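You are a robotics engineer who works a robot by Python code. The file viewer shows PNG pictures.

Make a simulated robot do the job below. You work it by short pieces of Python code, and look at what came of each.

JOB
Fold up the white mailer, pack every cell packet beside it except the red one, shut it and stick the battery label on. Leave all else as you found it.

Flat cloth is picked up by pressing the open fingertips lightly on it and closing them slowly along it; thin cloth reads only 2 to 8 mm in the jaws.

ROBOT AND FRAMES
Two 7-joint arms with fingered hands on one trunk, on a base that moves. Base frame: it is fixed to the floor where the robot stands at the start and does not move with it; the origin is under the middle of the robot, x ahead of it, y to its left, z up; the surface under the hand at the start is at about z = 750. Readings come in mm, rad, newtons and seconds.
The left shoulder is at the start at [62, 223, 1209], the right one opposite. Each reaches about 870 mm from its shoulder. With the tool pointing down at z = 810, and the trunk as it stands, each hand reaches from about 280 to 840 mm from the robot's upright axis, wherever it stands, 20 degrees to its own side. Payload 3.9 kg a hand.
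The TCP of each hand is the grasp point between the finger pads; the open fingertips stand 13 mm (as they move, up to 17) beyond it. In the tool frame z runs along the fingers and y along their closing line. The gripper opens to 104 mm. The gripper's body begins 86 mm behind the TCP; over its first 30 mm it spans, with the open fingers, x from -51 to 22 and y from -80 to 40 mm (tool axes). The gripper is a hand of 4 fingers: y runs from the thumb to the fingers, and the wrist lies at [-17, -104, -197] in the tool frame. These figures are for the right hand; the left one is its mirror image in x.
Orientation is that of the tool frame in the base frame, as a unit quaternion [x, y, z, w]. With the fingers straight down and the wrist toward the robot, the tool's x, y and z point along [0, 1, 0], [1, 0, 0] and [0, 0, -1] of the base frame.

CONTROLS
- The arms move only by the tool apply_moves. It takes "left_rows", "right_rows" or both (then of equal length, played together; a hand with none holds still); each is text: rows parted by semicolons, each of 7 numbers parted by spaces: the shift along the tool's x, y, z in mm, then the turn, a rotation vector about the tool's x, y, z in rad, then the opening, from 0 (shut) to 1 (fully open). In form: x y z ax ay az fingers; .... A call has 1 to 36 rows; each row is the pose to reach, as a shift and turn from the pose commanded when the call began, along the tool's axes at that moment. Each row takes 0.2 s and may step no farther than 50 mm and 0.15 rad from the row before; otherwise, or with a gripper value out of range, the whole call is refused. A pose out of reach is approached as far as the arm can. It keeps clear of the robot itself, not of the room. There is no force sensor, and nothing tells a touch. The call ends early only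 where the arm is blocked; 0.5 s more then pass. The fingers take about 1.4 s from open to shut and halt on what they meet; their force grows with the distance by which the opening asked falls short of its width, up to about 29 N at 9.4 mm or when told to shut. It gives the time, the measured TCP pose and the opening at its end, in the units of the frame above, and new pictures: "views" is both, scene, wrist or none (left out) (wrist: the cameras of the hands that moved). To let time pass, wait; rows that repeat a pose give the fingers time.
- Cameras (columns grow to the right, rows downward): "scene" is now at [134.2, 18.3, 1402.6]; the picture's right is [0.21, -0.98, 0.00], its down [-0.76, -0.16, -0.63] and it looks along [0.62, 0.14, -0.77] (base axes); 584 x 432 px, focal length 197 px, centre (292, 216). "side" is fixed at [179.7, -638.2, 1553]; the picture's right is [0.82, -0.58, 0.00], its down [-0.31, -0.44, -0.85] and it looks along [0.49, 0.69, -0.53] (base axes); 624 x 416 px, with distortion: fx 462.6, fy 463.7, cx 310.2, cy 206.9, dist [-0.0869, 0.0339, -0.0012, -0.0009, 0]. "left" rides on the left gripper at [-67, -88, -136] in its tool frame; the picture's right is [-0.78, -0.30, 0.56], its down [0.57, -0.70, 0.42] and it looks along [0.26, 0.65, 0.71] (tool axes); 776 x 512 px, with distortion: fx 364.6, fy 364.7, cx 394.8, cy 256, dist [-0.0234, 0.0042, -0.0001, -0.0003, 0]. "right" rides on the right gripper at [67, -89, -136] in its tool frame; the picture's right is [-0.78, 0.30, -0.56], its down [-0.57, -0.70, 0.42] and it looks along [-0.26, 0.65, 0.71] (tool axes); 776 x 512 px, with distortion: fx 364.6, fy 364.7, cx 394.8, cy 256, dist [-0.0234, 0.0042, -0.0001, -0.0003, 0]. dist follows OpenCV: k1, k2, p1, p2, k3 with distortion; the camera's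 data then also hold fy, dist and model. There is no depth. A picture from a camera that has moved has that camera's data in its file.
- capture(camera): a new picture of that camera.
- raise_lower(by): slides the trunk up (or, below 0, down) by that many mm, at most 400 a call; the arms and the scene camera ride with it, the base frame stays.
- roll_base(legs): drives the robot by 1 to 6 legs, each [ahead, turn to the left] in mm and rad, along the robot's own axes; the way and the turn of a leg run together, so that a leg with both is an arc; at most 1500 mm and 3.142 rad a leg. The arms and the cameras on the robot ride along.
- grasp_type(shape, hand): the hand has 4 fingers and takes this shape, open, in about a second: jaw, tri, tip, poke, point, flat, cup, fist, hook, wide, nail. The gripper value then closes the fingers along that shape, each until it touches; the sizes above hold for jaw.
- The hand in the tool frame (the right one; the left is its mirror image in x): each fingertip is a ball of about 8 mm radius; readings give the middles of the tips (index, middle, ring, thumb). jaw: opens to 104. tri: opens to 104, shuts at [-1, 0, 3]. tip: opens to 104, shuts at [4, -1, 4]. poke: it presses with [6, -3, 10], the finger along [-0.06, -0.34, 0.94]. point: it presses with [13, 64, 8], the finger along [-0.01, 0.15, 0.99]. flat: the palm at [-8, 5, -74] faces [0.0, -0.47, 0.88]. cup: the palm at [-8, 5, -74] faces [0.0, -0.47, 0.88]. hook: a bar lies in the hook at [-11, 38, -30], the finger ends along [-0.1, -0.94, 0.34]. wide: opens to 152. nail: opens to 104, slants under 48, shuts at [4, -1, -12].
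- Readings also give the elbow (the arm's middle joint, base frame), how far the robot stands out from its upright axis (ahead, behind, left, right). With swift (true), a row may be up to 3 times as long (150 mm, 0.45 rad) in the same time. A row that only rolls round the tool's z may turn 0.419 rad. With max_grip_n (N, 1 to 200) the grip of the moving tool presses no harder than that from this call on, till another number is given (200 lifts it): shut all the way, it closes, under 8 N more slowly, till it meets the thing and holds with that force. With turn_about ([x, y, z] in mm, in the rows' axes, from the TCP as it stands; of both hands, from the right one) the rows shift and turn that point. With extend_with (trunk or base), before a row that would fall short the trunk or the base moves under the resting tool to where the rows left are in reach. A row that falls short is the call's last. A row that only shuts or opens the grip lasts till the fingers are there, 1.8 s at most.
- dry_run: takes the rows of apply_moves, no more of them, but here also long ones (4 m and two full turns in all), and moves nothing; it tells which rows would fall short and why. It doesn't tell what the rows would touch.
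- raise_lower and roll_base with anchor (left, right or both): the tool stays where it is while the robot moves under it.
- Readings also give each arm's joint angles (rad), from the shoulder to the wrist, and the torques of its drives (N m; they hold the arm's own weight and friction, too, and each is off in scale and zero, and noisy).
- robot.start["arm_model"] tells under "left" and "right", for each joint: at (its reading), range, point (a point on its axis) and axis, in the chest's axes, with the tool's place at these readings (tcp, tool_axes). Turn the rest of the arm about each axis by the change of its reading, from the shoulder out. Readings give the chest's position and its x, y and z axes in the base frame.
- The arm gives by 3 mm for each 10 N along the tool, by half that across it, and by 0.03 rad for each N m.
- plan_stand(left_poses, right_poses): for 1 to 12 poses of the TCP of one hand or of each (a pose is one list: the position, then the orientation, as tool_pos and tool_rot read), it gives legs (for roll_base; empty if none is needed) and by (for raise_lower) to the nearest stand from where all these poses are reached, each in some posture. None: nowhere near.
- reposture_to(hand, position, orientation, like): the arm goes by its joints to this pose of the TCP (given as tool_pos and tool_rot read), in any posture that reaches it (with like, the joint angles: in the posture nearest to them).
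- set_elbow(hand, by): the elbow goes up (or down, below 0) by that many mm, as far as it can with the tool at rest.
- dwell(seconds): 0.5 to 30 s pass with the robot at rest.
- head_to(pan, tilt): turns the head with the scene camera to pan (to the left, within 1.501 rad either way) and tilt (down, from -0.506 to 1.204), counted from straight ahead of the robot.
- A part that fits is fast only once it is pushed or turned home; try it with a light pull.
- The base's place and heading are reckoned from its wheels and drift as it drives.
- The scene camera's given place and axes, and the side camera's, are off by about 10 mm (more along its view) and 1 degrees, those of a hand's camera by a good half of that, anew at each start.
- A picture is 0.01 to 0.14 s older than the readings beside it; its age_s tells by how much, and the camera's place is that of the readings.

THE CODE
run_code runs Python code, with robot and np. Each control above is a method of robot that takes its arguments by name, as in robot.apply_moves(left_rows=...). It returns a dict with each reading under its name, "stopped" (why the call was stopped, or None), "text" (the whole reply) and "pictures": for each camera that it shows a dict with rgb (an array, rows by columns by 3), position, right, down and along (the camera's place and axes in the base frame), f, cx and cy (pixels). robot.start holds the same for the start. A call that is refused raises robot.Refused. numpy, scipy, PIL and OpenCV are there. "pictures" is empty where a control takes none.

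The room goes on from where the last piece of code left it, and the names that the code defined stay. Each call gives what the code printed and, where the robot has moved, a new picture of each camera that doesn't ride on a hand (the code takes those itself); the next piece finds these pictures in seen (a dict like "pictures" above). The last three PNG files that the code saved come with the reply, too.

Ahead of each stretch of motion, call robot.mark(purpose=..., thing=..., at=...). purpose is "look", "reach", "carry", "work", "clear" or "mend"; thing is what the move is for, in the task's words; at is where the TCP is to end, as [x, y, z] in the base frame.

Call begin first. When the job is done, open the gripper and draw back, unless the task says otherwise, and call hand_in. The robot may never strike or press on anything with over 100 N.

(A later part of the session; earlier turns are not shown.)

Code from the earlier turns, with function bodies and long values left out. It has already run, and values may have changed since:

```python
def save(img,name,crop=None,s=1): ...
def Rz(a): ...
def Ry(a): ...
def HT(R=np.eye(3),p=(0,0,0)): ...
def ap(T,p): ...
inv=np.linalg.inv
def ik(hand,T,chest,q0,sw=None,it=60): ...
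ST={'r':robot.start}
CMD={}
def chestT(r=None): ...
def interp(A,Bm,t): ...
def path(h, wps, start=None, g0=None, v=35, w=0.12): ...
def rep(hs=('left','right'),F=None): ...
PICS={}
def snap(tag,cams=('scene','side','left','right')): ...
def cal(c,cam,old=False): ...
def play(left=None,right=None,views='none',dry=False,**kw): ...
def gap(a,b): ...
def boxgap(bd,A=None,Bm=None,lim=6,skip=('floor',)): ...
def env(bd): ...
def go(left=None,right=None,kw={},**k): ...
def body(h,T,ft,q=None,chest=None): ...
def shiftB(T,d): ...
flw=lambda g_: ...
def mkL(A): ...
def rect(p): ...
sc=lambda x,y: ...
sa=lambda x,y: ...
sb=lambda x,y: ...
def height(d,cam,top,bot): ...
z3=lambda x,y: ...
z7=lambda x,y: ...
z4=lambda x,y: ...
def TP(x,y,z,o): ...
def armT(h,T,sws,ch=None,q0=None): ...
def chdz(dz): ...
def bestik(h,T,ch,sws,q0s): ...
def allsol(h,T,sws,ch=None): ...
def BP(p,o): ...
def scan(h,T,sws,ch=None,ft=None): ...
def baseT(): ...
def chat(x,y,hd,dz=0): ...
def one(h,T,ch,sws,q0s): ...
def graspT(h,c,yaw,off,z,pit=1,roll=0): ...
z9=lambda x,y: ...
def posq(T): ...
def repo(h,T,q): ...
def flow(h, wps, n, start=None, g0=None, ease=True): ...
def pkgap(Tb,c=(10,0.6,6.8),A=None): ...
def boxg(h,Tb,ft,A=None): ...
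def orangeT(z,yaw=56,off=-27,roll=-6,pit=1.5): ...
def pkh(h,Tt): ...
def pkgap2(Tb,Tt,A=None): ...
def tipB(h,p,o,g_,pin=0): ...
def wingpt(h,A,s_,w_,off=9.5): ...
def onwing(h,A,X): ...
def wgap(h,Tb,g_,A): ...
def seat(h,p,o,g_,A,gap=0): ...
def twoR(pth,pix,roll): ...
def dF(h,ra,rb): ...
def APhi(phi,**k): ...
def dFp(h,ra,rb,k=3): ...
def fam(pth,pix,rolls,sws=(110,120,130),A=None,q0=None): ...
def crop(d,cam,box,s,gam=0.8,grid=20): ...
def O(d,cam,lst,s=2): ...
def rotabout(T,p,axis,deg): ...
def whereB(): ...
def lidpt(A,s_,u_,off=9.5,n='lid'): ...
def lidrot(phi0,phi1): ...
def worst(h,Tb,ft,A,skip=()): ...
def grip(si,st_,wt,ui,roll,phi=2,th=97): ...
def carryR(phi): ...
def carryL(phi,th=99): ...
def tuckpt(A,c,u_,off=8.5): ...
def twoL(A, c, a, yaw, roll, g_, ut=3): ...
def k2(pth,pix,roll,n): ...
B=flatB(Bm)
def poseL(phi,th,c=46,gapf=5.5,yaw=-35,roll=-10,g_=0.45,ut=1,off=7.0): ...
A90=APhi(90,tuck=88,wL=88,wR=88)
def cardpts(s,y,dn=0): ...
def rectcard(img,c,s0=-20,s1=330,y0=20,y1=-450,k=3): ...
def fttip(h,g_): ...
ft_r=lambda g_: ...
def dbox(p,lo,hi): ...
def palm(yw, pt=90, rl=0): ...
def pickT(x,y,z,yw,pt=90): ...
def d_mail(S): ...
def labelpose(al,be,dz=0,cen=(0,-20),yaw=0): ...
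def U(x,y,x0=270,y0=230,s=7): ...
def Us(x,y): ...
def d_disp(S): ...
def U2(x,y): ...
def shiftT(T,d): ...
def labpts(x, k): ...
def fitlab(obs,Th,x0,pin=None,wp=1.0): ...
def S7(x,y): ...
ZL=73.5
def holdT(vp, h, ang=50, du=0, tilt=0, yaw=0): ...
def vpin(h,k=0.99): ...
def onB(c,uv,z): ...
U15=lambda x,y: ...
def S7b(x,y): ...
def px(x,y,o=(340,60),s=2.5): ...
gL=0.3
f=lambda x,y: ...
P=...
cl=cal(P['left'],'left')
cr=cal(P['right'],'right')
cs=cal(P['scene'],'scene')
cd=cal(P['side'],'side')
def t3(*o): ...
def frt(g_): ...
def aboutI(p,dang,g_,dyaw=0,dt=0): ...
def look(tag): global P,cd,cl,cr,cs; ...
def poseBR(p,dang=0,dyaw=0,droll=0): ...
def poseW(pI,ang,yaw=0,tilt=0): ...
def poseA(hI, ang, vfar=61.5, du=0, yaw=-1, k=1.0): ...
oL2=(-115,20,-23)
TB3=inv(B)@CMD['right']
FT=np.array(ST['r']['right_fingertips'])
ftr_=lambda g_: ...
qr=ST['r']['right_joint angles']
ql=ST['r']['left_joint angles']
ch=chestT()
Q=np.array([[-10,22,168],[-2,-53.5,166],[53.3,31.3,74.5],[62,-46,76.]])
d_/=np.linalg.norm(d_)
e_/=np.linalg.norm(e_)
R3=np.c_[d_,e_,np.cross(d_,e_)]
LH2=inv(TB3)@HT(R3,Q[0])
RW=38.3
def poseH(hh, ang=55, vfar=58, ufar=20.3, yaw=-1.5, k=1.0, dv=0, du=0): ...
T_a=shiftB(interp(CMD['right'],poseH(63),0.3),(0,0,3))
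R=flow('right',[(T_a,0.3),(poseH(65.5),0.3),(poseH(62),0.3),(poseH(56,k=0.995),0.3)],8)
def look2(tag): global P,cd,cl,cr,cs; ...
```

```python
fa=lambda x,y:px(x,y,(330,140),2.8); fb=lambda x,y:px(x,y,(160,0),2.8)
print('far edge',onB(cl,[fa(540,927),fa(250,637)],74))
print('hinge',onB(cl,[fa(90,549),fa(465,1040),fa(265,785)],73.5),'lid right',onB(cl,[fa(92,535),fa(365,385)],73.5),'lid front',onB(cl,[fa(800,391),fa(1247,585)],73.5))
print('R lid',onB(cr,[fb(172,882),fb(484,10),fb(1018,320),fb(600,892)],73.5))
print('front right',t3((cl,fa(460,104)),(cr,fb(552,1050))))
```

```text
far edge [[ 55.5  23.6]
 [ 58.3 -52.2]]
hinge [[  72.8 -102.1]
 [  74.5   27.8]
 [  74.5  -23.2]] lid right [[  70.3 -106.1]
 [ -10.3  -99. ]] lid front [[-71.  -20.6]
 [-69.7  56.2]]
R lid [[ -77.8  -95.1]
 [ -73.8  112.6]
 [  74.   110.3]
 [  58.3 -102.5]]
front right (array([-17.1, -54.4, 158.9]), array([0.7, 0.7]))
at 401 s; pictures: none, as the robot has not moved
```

```python
kw_=dict(vfar=60.5,ufar=17.2,yaw=-3.5)
R=flow('right',[(poseH(h_,a_,k=k_,**kw_),0.3) for h_,a_,k_ in [(48,55,0.995),(35,55,0.99),(20,56,0.99),(9,56,0.995),(2.5,56,1)]],11)
robot.mark(purpose='carry',thing='battery label',at=R[-1][0][:3,3].tolist())
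if go(None,R,ftl=flw,ftr=ftr_,box=False,every=4,lim=(50,55,30)): look2('lab9')
```

```text
right max step 6 mm 0.022 rad
 3 hh(77, cam, palm) | r e0 sw80 j6 -1.7 j7 0.3 env(95, 300, 117.0) 
 7 hh(84, t2, r1) | r e0 sw80 j6 -1.6 j7 0.3 env(83, 307, 94.0) 
10 hh(84, tT, r1) | r e0 sw80 j6 -1.6 j7 0.3 env(76, 308, 81.5) 
DRY 11 ['every row is in reach']
right tip w 31.2 tcp [-44.3  12.5 118.4] err [ 0.4 -0.6  0.7] 0.007 sw 80 clr 78 310 q [0.841, 0.827, -1.934, 2.091, 0.12, -1.62, 0.354]
   tips [[-38.4, 18.2, 94.3], [-37.3, 51.1, 146.1], [-23.2, 52.2, 161.1], [-58.2, 2.2, 136.0]]
at 403 s; pictures: scene, side, a.png, b.png, c.png
```

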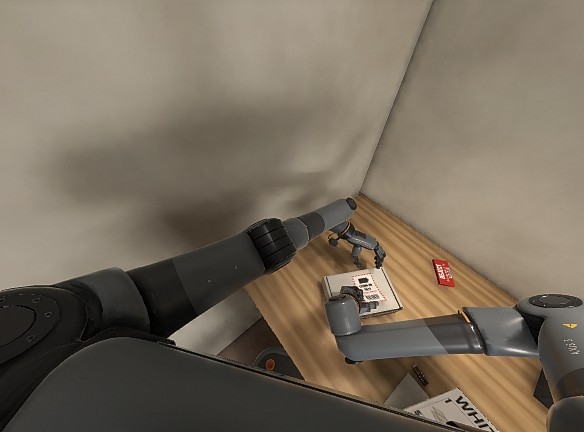

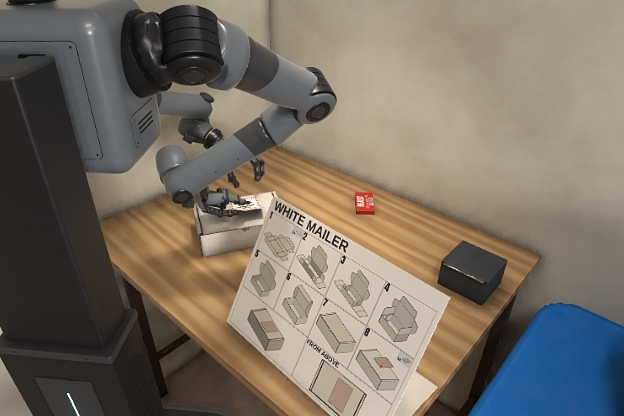

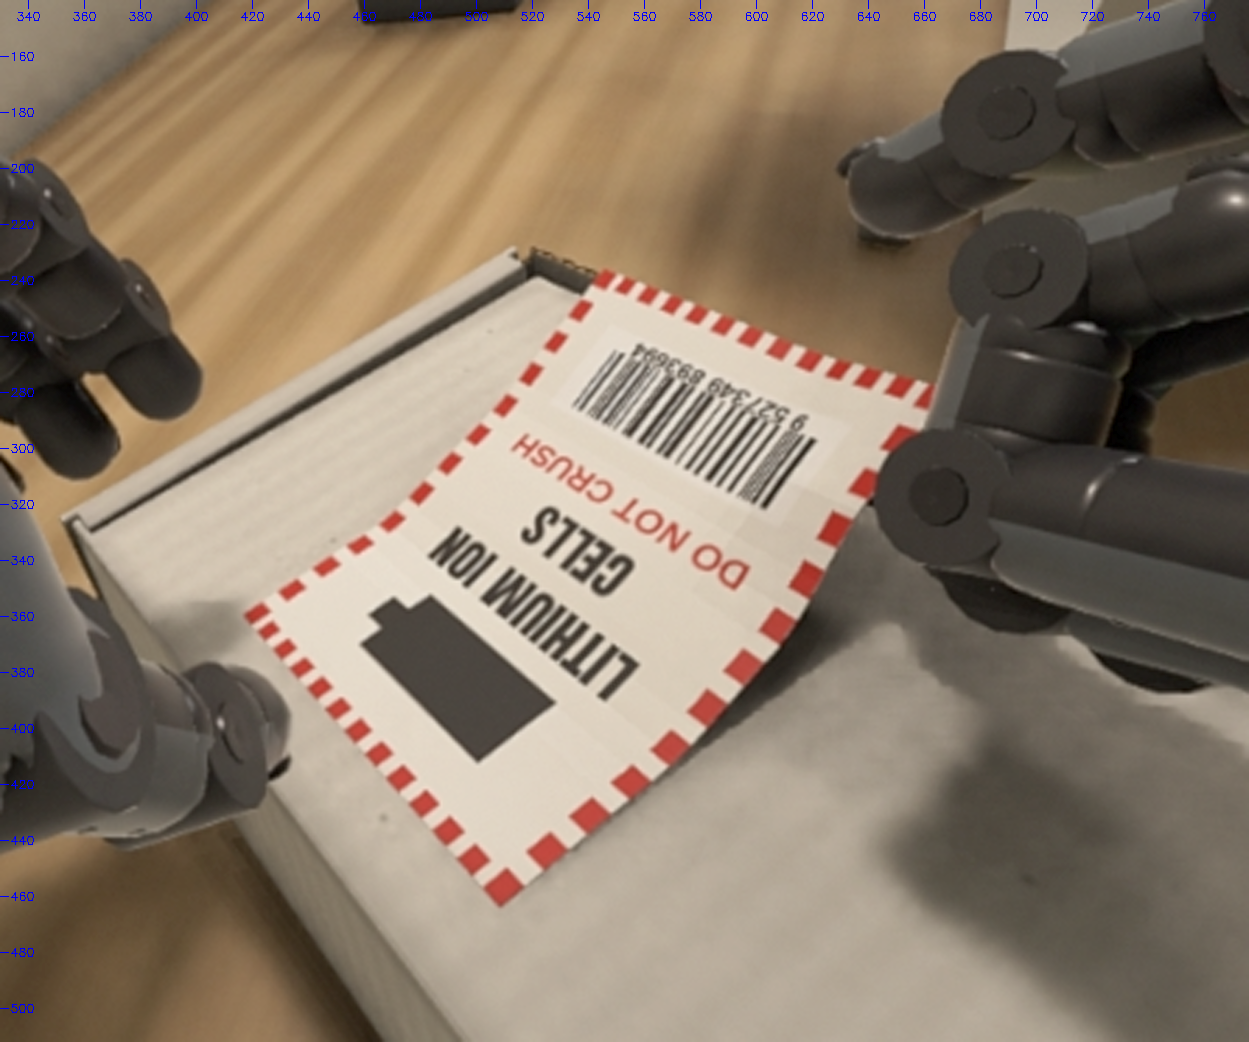

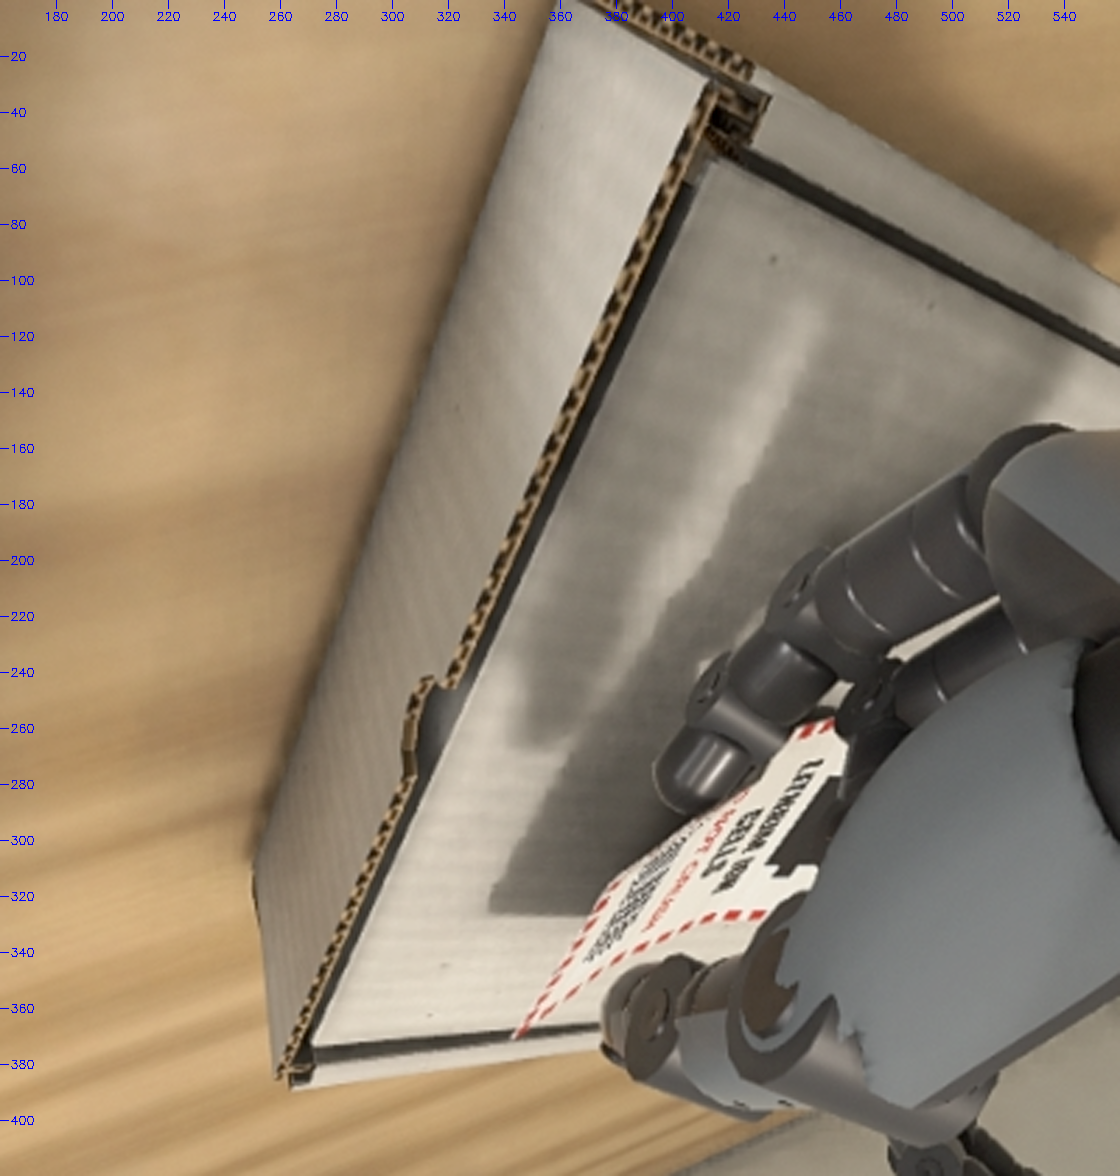

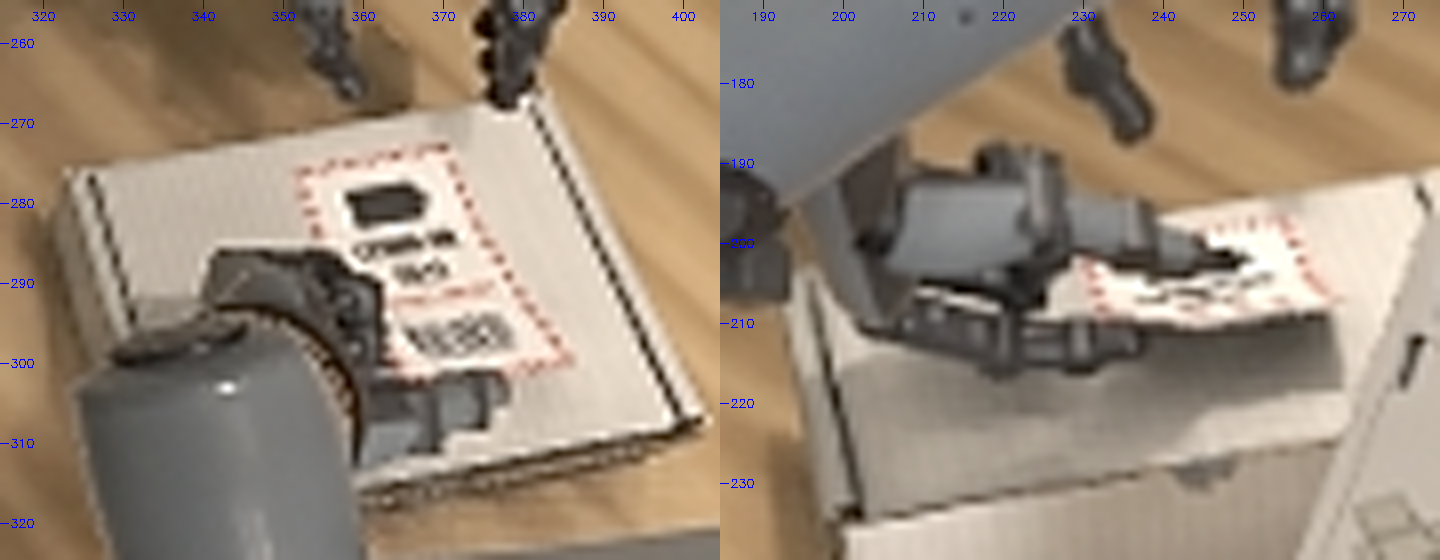

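```python
print('far edge',onB(cl,[fa(500,908),fa(243,614)],74),'left edge',onB(cl,[fa(560,861),fa(640,797)],74.5),'right edge',onB(cl,[fa(312,565),fa(350,541)],74.5))
print('front right',t3((cl,fa(600,268)),(cr,fb(511,1040))))
print('lid front right',onB(cl,[fa(538,276)],73.5))
fc=lambda x,y:px(x,y,(315,255),8)
print('scene far edge',onB(cs,[fc(295,167),fc(447,142)],74),'lid',onB(cs,[fc(97,176),fc(528,105),fc(676,418)],73.5))
save(crop(P,'left',(560,220,720,400),6.5,gam=0.7,grid=20),'a.png'); save(crop(P,'right',(340,220,480,380),7,gam=0.8,grid=10),'b.png')
```

```text
far edge [[ 58.   18. ]
 [ 56.  -58.3]] left edge [[46.1 18.8]
 [29.  19.6]] right edge [[ 37.5 -58.2]
 [ 27.3 -57.7]]
front right (array([-49.2, -53.4, 104.2]), array([1.6, 1.6]))
lid front right [[-73.1 -98.6]]
scene far edge [[ 60.3  15.8]
 [ 58.1 -59.8]] lid [[  74.   108. ]
 [  68.1 -106.7]
 [ -74.6 -102.3]]
at 403 s; pictures: a.png, b.png
```

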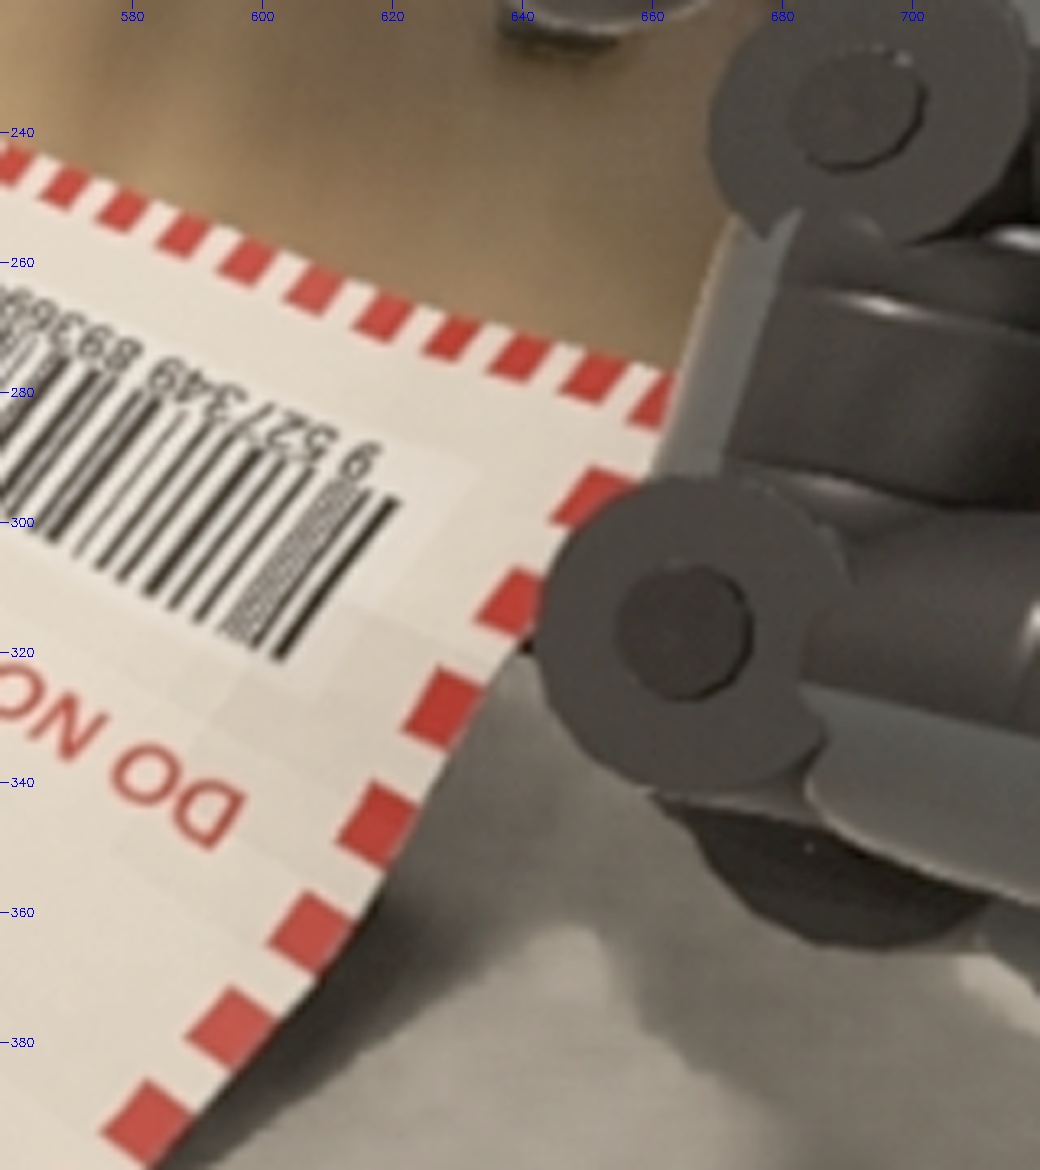

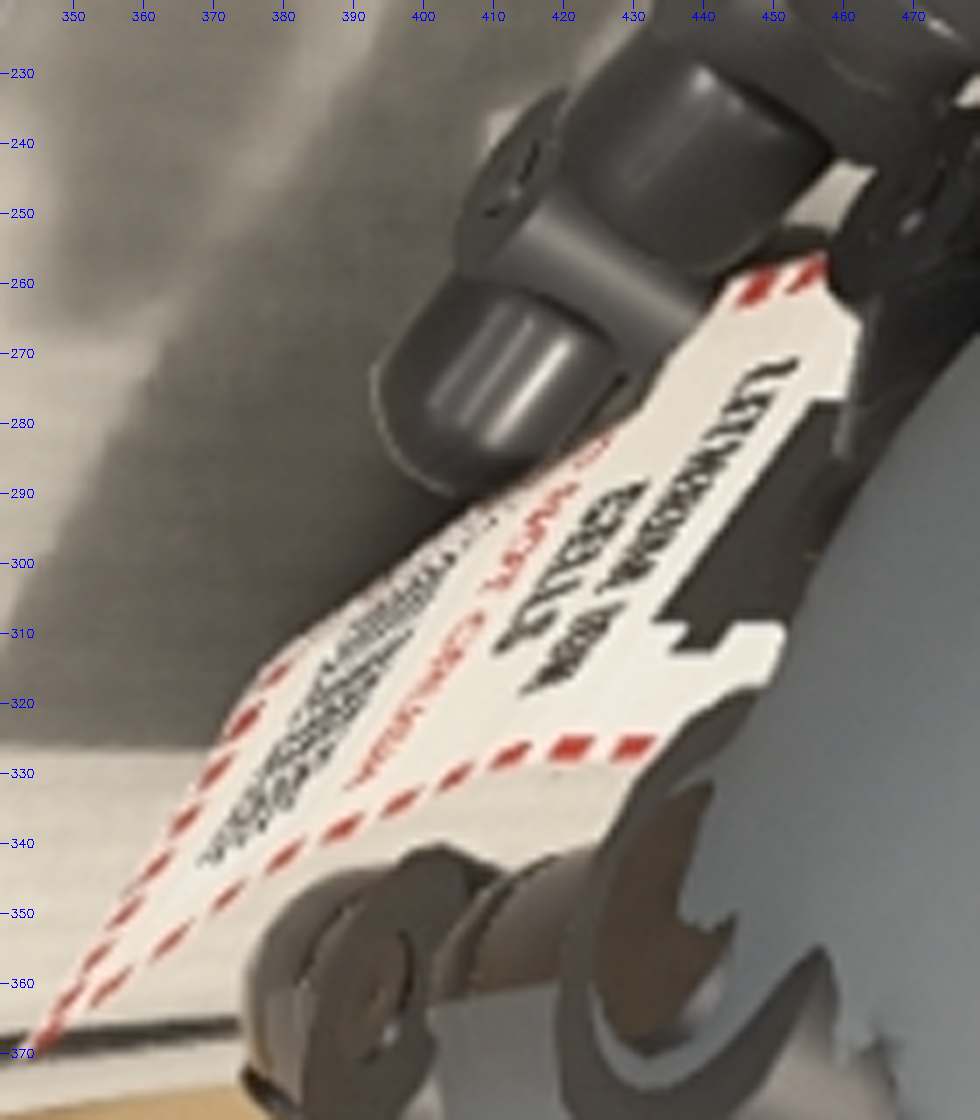

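```python
def th(v,u,z,o=None): return tipB('left',(v,u,z),o or oL2,gL,3)
L=flow('left',[(th(52,-18,102),gL),(th(40,-19,87),gL)],6)
L+=path('left',[(th(40,-19,77),gL,2.5)],start=L[-1][0],g0=gL); L+=[L[-1]]*4
robot.mark(purpose='work',thing='battery label',at=L[-1][0][:3,3].tolist())
if go(L,None,ftl=flw,ftr=ftr_,box=False,every=5,lim=(50,55,25)): look2('lab10')
```

```text
left max step 12 mm 0.000 rad
 4 hh(59, t1, r1) | l e0 sw-155 j6 -1.1 j7 -1.3 env(301, 133, 82.2) 
BAD  9 hh(50, cam, palm) | l e5 sw29 j6 -1.0 j7 -1.2 env(303, 136, 68.5) 
BAD 13 hh(50, cam, palm) | l e5 sw29 j6 -1.0 j7 -1.2 env(303, 136, 68.5) 
NOT RUN
at 403 s; pictures: none, as the robot has not moved
```

```python
qr=ST['r']['right_joint angles']; br=body('right',CMD['right'],FT,qr,ch); q6=PICS['lab6']['r']['left_joint angles']
for o_ in [(-115,20,-23),(-112,20,-21),(-114,22,-18),(-110,20,-23),(-116,20,-16),(-118,18,-14),(-112,15,-18)]:
    s=''
    for p_ in [(40,-19,77),(40,6,77),(40,-44,77),(4,-19,77),(4,3,77),(4,-44,77)]:
        TL=tipB('left',p_,o_,0.3,3); q2,e2=ik('left',TL,ch,q6); bl=body('left',TL,flw(0.3),q2,ch); s+=' | e%.0f q4 %.2f g%d w%d'%(e2,q2[3],gap(bl,br)[0],env(bl)[1])
    print(o_,s,ap(inv(B)@TL,flw(0.3))[:3,2].round(0))
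```

```text
(-115, 20, -23)  | e5 q4 0.50 g50 w136 | e0 q4 0.76 g46 w89 | e32 q4 0.28 g55 w161 | e0 q4 0.74 g20 w110 | e0 q4 0.94 g17 w82 | e6 q4 0.25 g28 w173 [99. 91. 86.]
(-112, 20, -21)  | e0 q4 0.67 g41 w107 | e0 q4 0.91 g43 w74 | e18 q4 0.28 g46 w158 | e0 q4 0.90 g10 w93 | e0 q4 1.06 g12 w70 | e0 q4 0.63 g19 w131 [99. 92. 88.]
(-114, 22, -18)  | e0 q4 0.74 g36 w100 | e0 q4 0.95 g41 w70 | e5 q4 0.22 g40 w157 | e0 q4 0.94 g5 w89 | e0 q4 1.09 g10 w67 | e0 q4 0.71 g12 w123 [101.  95.  92.]
(-110, 20, -23)  | e0 q4 0.66 g42 w107 | e0 q4 0.91 g44 w74 | e18 q4 0.28 g47 w157 | e0 q4 0.90 g11 w93 | e0 q4 1.05 g12 w70 | e0 q4 0.62 g20 w131 [99. 91. 86.]
(-116, 20, -16)  | e0 q4 0.74 g37 w101 | e0 q4 0.96 g41 w70 | e9 q4 0.21 g41 w162 | e0 q4 0.94 g6 w90 | e0 q4 1.09 g10 w67 | e0 q4 0.70 g14 w125 [99. 93. 91.]
(-118, 18, -14)  | e0 q4 0.75 g37 w102 | e0 q4 0.96 g40 w71 | e8 q4 0.12 g42 w168 | e0 q4 0.95 g7 w91 | e0 q4 1.10 g9 w67 | e0 q4 0.70 g16 w127 [97. 92. 90.]
(-112, 15, -18)  | e0 q4 0.75 g39 w101 | e0 q4 0.97 g39 w69 | e12 q4 0.35 g47 w161 | e0 q4 0.95 g10 w89 | e0 q4 1.10 g8 w64 | e0 q4 0.70 g22 w127 [94. 88. 85.]
at 403 s; pictures: none, as the robot has not moved
```

```python
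o1=(-113,20,-21.5)
L=flow('left',[(th(52,-17,102),gL),(th(40,-17,87,o1),gL)],6)
L+=path('left',[(th(40,-17,77,o1),gL,2.5)],start=L[-1][0],g0=gL); L+=[L[-1]]*4
robot.mark(purpose='work',thing='battery label',at=L[-1][0][:3,3].tolist())
if go(L,None,ftl=flw,ftr=ftr_,box=False,every=5,lim=(50,55,25)): look2('lab10')
```

```text
left max step 12 mm 0.019 rad
BAD  3 hh(60, t2, r1) | l e8 sw-155 j6 -1.1 j7 -1.4 env(303, 132, 89.5) 
BAD  4 hh(54, cam, palm) | l e31 sw-156 j6 -1.0 j7 -1.5 env(301, 145, 82.3) 
 9 hh(43, cam, palm) | l e0 sw-156 j6 -1.0 j7 -1.4 env(303, 138, 68.5) 
13 hh(43, cam, palm) | l e0 sw-156 j6 -1.0 j7 -1.4 env(303, 138, 68.5) 
NOT RUN
at 403 s; pictures: none, as the robot has not moved
```

```python
if go(L,None,ftl=flw,ftr=ftr_,box=False,every=5,lim=(50,55,25),sw={'left':35}): look2('lab10')
```

```text
BAD  0 hh(79, tT, r1) | l e271 sw-64 j6 -1.2 j7 -1.3 env(326, 71, 101.2) 
BAD  4 hh(54, cam, palm) | l e252 sw-69 j6 -1.2 j7 -1.4 env(301, 115, 82.3) 
BAD  9 hh(43, cam, palm) | l e255 sw-69 j6 -1.1 j7 -1.4 env(303, 111, 68.5) 
BAD 13 hh(43, cam, palm) | l e255 sw-69 j6 -1.1 j7 -1.4 env(303, 111, 68.5) 
NOT RUN
at 403 s; pictures: none, as the robot has not moved
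```

```python
def goL(L,qs=None,gmin=18,wmin=55,run=True):
    qs=q6 if qs is None else qs; br=body('right',CMD['right'],np.array(ST['r']['right_fingertips']),ST['r']['right_joint angles'],chestT()); o=[]
    for T,g_ in L:
        q2,e2=ik('left',T,chestT(),qs); bl=body('left',T,flw(g_),q2,chestT()); o.append((round(e2),gap(bl,br)[0],env(bl)[1]))
    print(o)
    r=play(L,None,dry=True)
    if min(x[1] for x in o)<gmin or min(x[2] for x in o)<wmin or 'every row is in reach' not in r['text'] or not run: print('NOT RUN'); return False
    play(L,None); rep(['left']); return True
if goL(L): look2('lab10')
```

```text
[(0, 79, 99), (0, 72, 105), (0, 66, 103), (0, 60, 98), (0, 54, 97), (0, 49, 97), (0, 48, 100), (0, 46, 103), (0, 45, 107), (0, 43, 110), (0, 43, 110), (0, 43, 110), (0, 43, 110), (0, 43, 110)]
DRY 14 ['every row is in reach']
left wide w 46.0 tcp [ 34.1 -45.6  95.5] err [1.  0.2 6.1] 0.008 sw 55 clr 365 107 q [0.867, -0.086, -0.96, 0.679, 1.812, -0.888, -1.072]
   tips [[15.0, -69.8, 105.0], [33.6, -78.6, 97.4], [52.6, -86.7, 93.4], [39.1, -17.3, 83.5]]
at 407 s; pictures: scene, side, a.png, b.png, c.png
```

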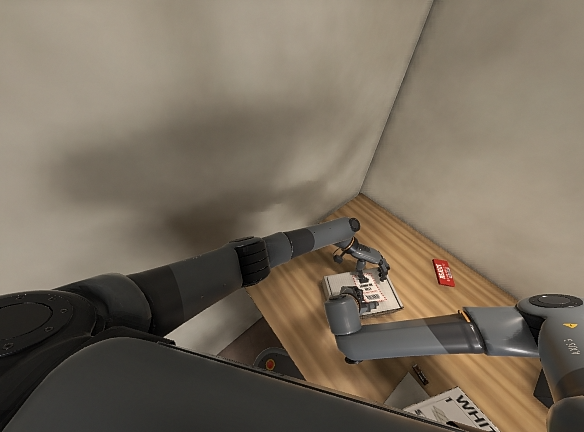

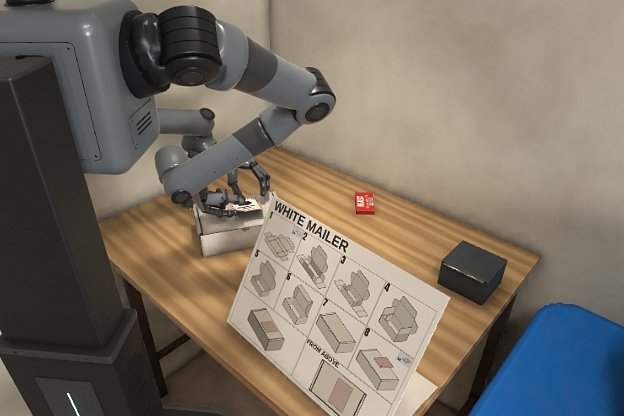

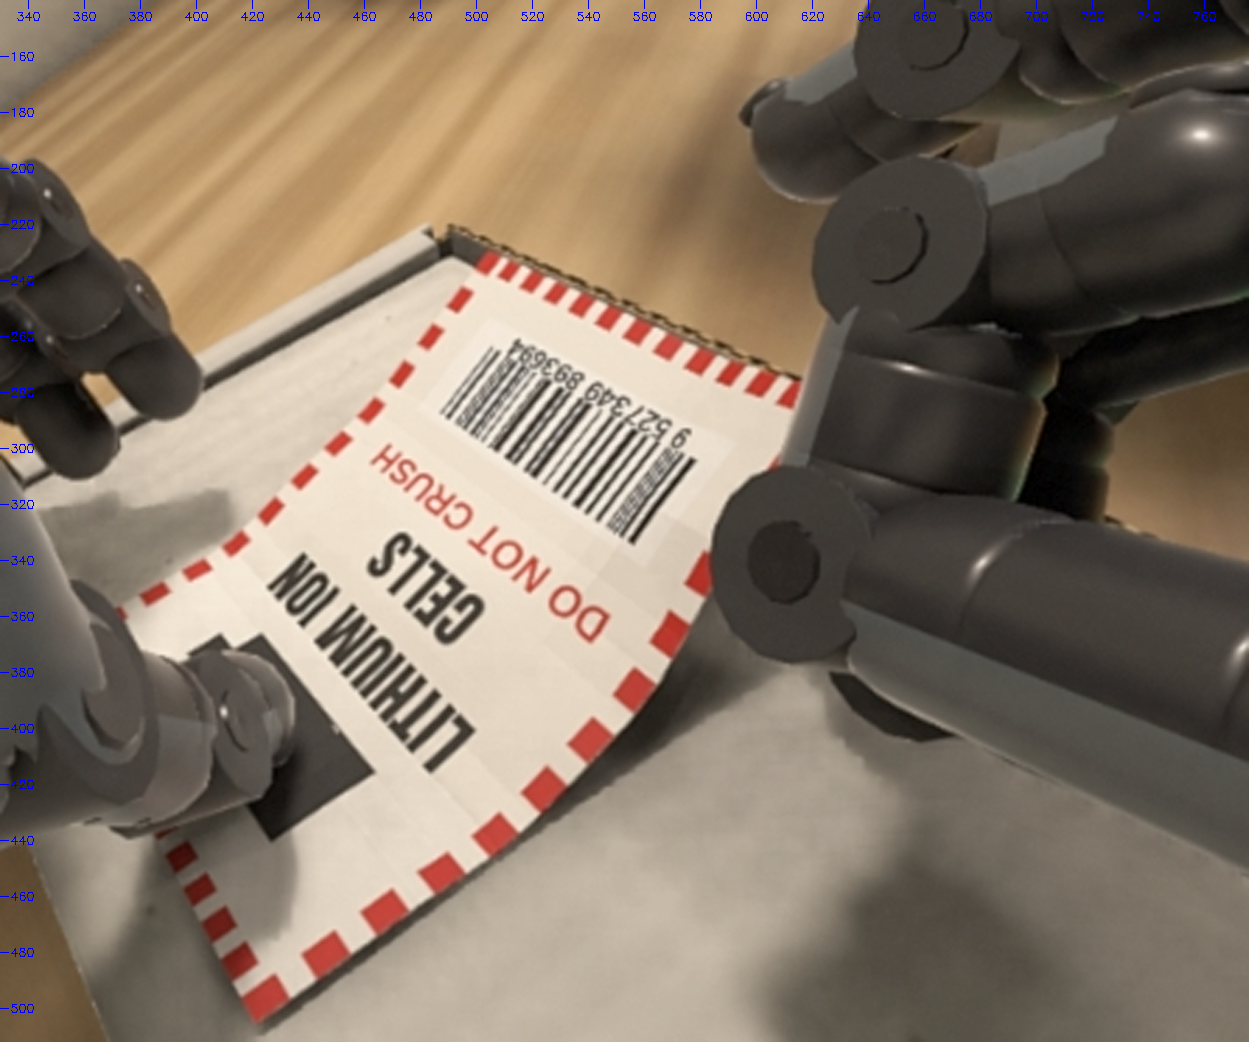

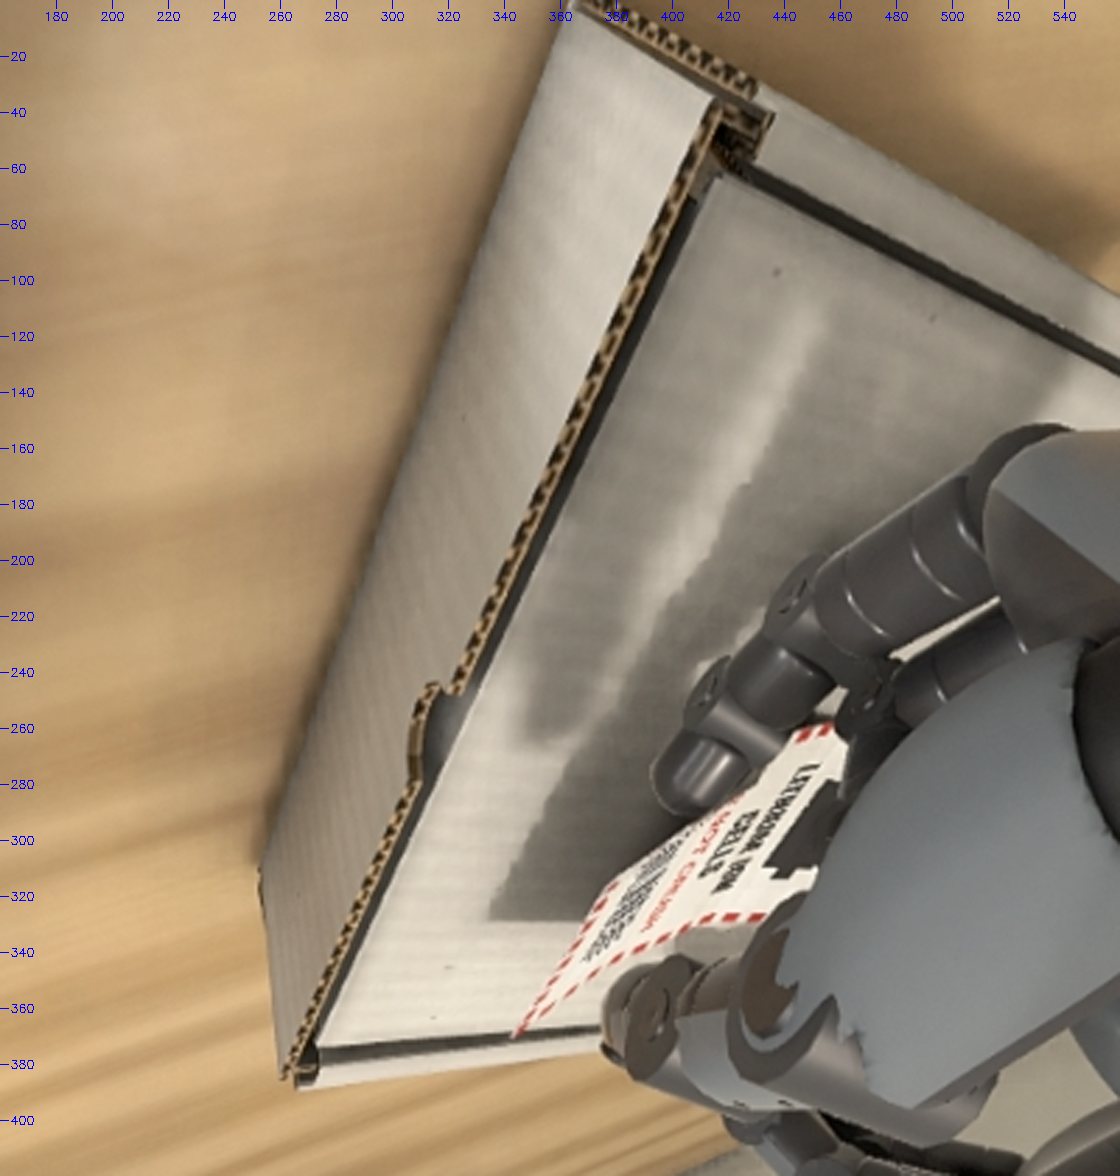

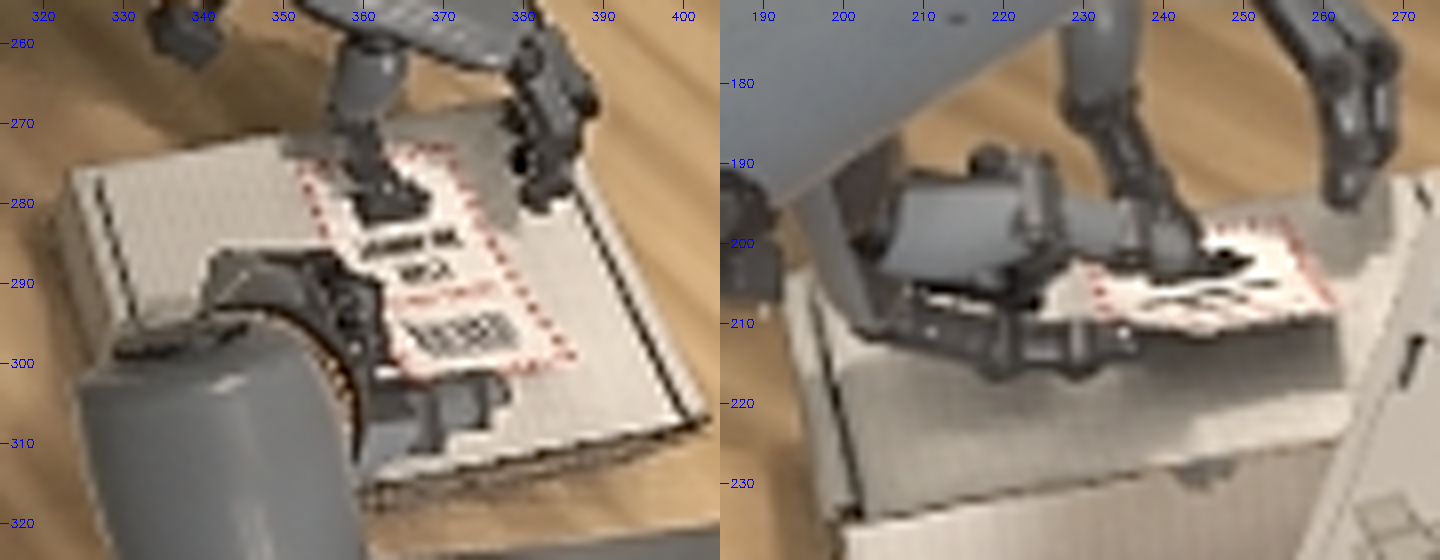

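```python
o2=(-118,20,-24)
L=path('left',[(th(39,-17,88,o1),gL,6)])
L+=flow('left',[(th(24,-19,93,(-116,20,-23)),gL),(th(7,-20,92,o2),gL)],3,start=L[-1][0],g0=gL)
L+=path('left',[(th(6,-20,77.5,o2),gL,3)],start=L[-1][0],g0=gL); L+=[L[-1]]*4
L+=path('left',[(th(8,-20,96,o2),gL,7)],start=L[-1][0],g0=gL)
robot.mark(purpose='work',thing='battery label',at=L[-1][0][:3,3].tolist())
if goL(L): look2('lab11')
```

```text
left max step 12 mm 0.040 rad
[(0, 46, 107), (0, 49, 100), (0, 47, 105), (0, 43, 111), (0, 37, 117), (0, 35, 121), (0, 34, 125), (0, 32, 131), (0, 31, 138), (0, 29, 153), (0, 29, 153), (0, 29, 153), (0, 29, 153), (0, 29, 153), (0, 32, 130), (0, 36, 120), (0, 39, 112)]
DRY 17 ['every row is in reach']
left wide w 46.0 tcp [ -0.1 -49.1 107.7] err [ 0.8 -0.8 -0.5] 0.004 sw 77 clr 340 103 q [0.97, -0.073, -1.189, 0.684, 2.105, -0.88, -1.107]
   tips [[-20.9, -71.7, 117.7], [-3.5, -82.0, 109.3], [14.5, -91.8, 104.3], [8.5, -20.3, 95.4]]
at 411 s; pictures: scene, side, a.png, b.png, c.png
```

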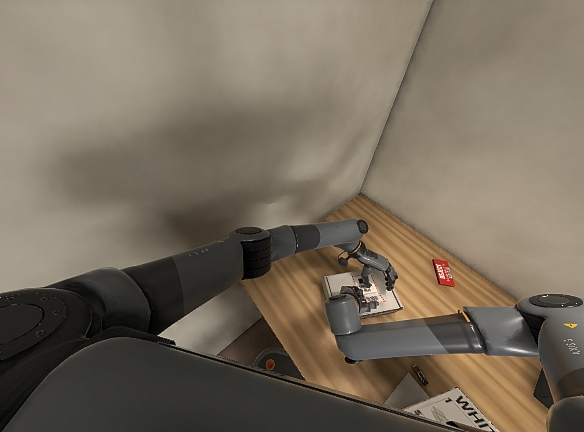

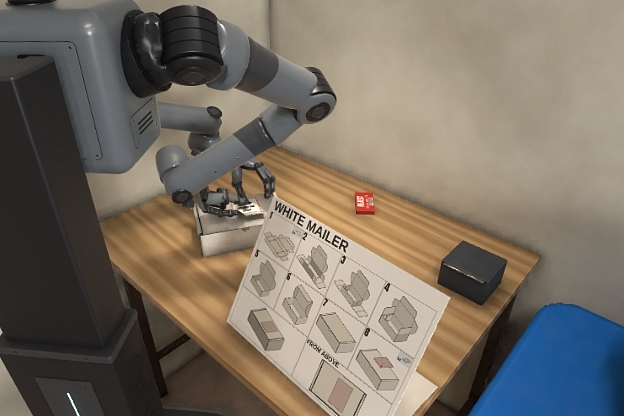

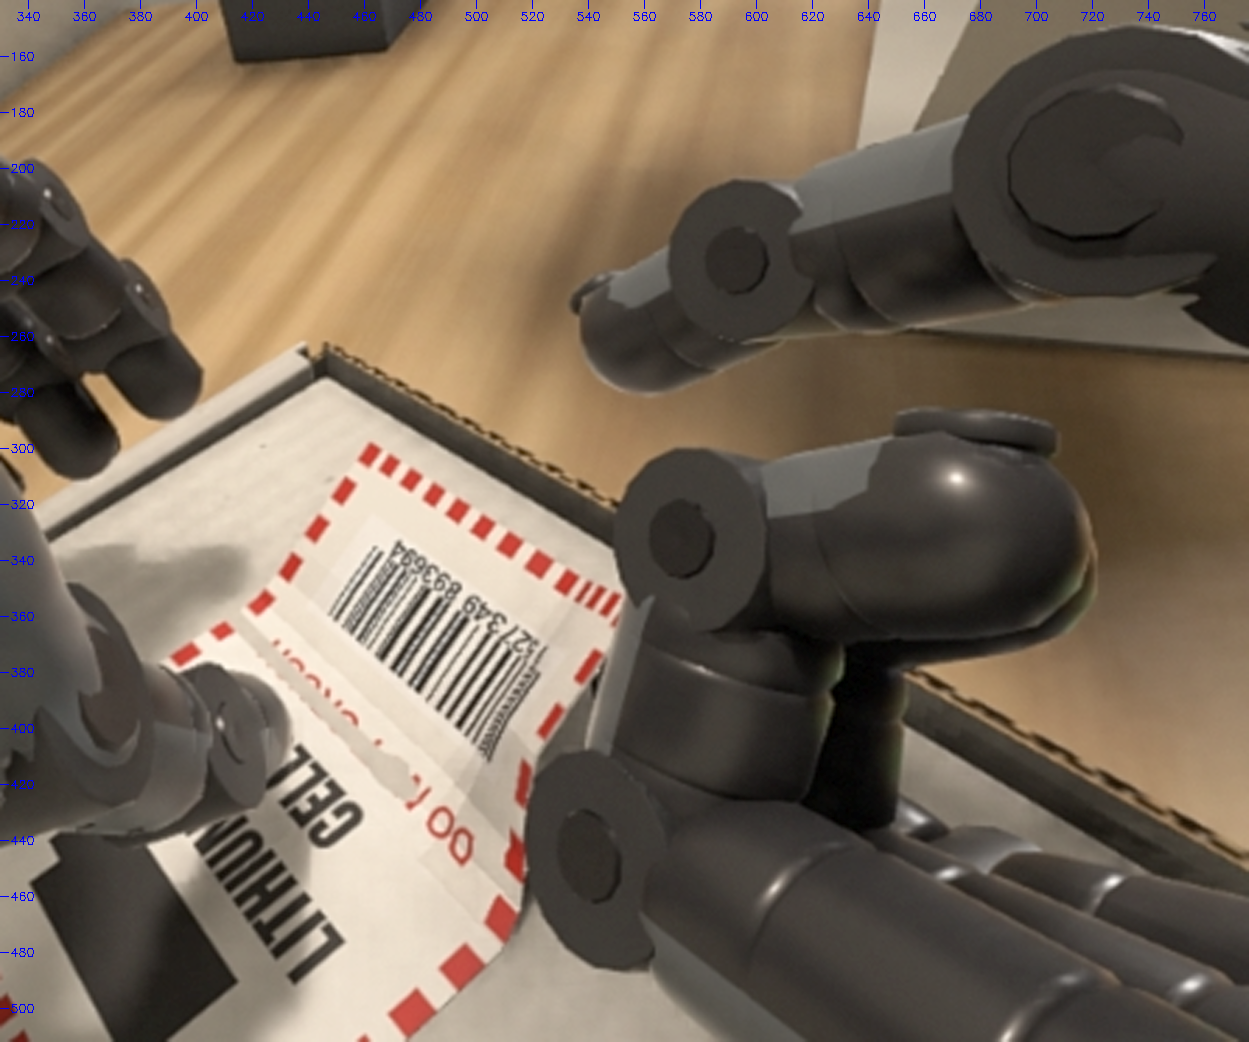

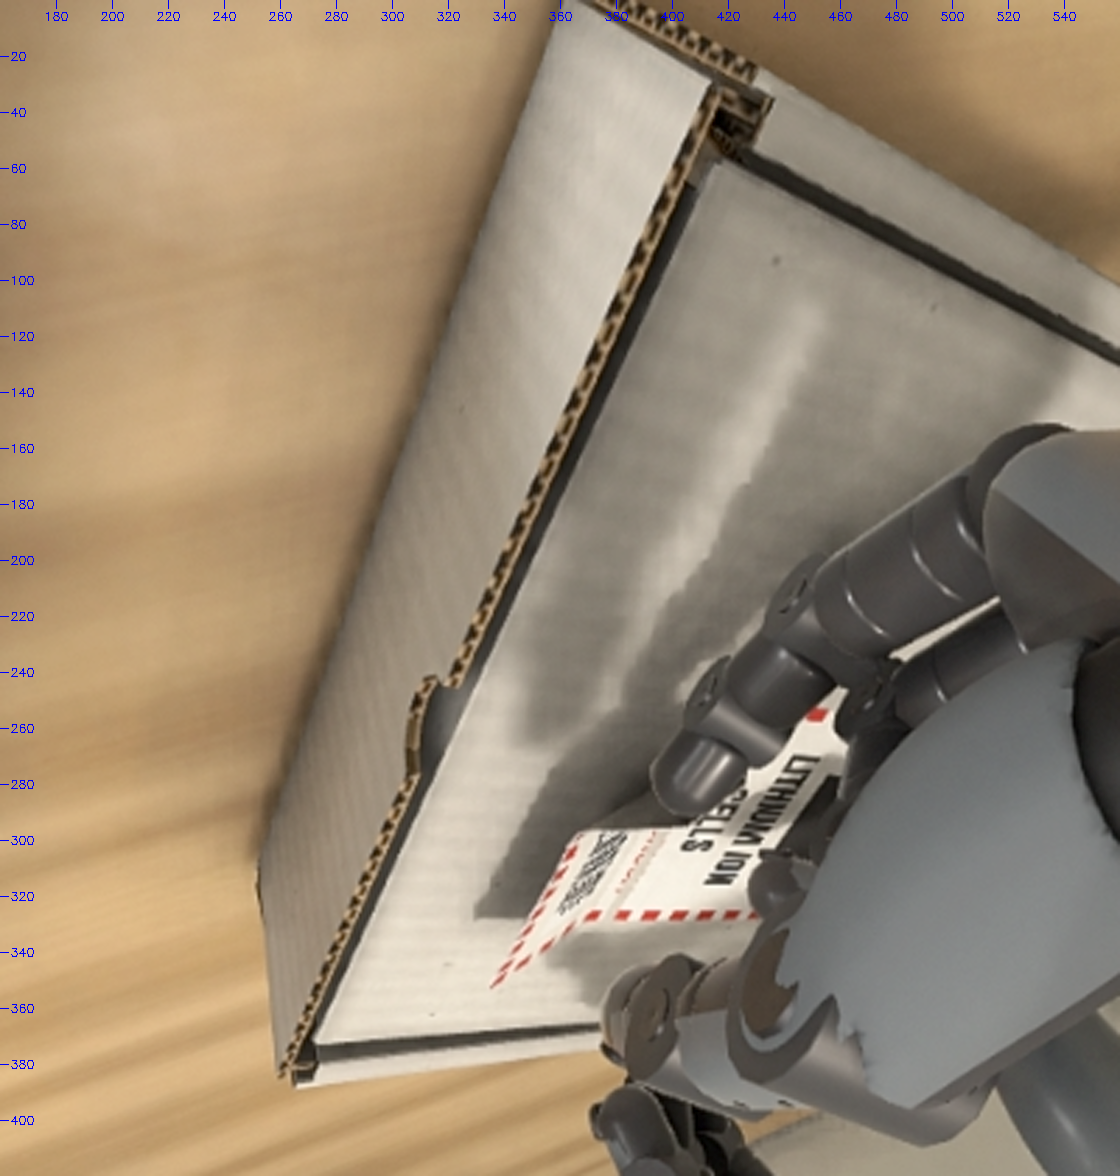

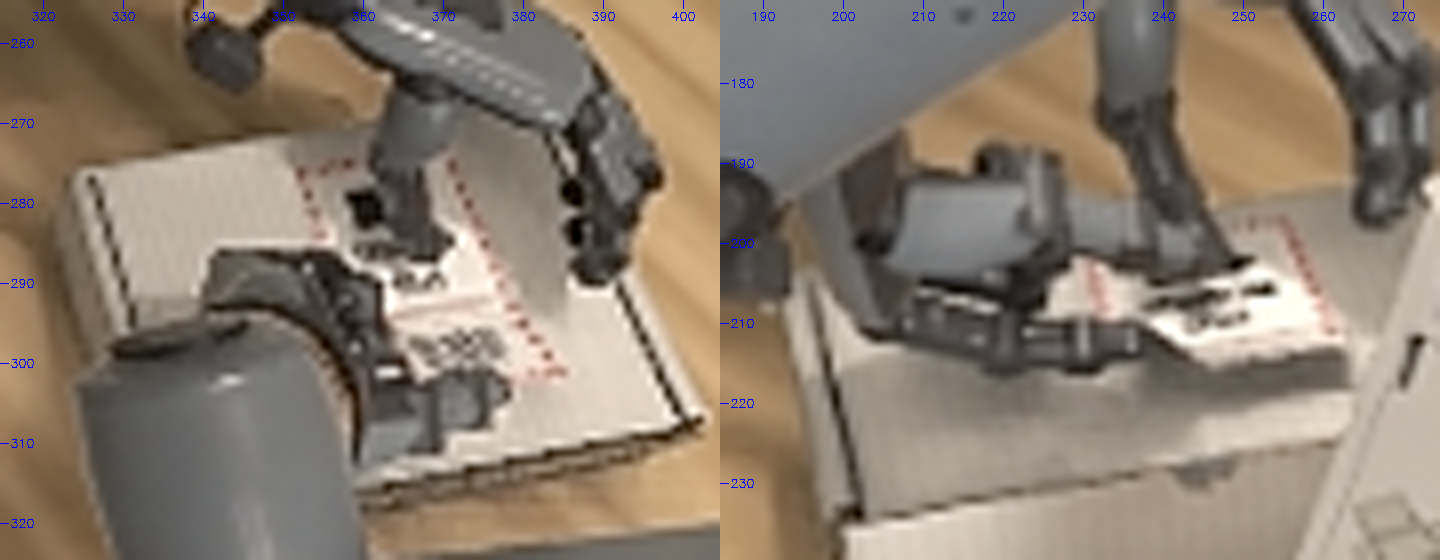

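```python
o3=(-120,20,-25)
def dab(L,v,u,o,z=78.3,hold=2,up=89,via=None):
    s=L[-1][0] if L else CMD['left']
    p=ap(inv(B)@s,flw(gL)[3]); out=[]
    if p[2]<up-1: out+=path('left',[(shiftB(s,(0,0,up-p[2])),gL,6)],start=s,g0=gL); s=out[-1][0]
    out+=path('left',[(th(v,u,up,o),gL,14),(th(v,u,z,o),gL,4)],start=s,g0=gL); out+=[out[-1]]*hold
    return L+out
L=dab([],39,5,(-118,20,-24)); L=dab(L,5,3,o3); L=dab(L,0,-16,o3,z=77.5)
robot.mark(purpose='work',thing='battery label',at=L[-1][0][:3,3].tolist())
if goL(L): look2('lab12')
```

```text
[(0, 38, 102), (0, 40, 97), (0, 44, 93), (0, 45, 97), (0, 46, 102), (0, 47, 107), (0, 47, 107), (0, 47, 107), (0, 45, 99), (0, 44, 93), (0, 35, 92), (0, 27, 92), (0, 20, 92), (0, 20, 96), (0, 21, 100), (0, 22, 104), (0, 22, 104), (0, 22, 104), (0, 21, 98), (0, 20, 92), (0, 26, 105), (0, 33, 119), (0, 32, 126), (0, 30, 133), (0, 29, 146), (0, 29, 146), (0, 29, 146)]
DRY 27 ['every row is in reach']
left wide w 46.0 tcp [ -7.8 -44.6  92.3] err [ 1.9 -0.5  2.7] 0.008 sw 94 clr 338 143 q [0.967, -0.229, -0.998, 0.421, 1.962, -1.005, -1.218]
   tips [[-29.2, -66.6, 102.2], [-12.2, -77.4, 93.4], [5.4, -87.6, 88.2], [0.0, -16.9, 80.9]]
at 417 s; pictures: scene, side, a.png, b.png, c.png
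```

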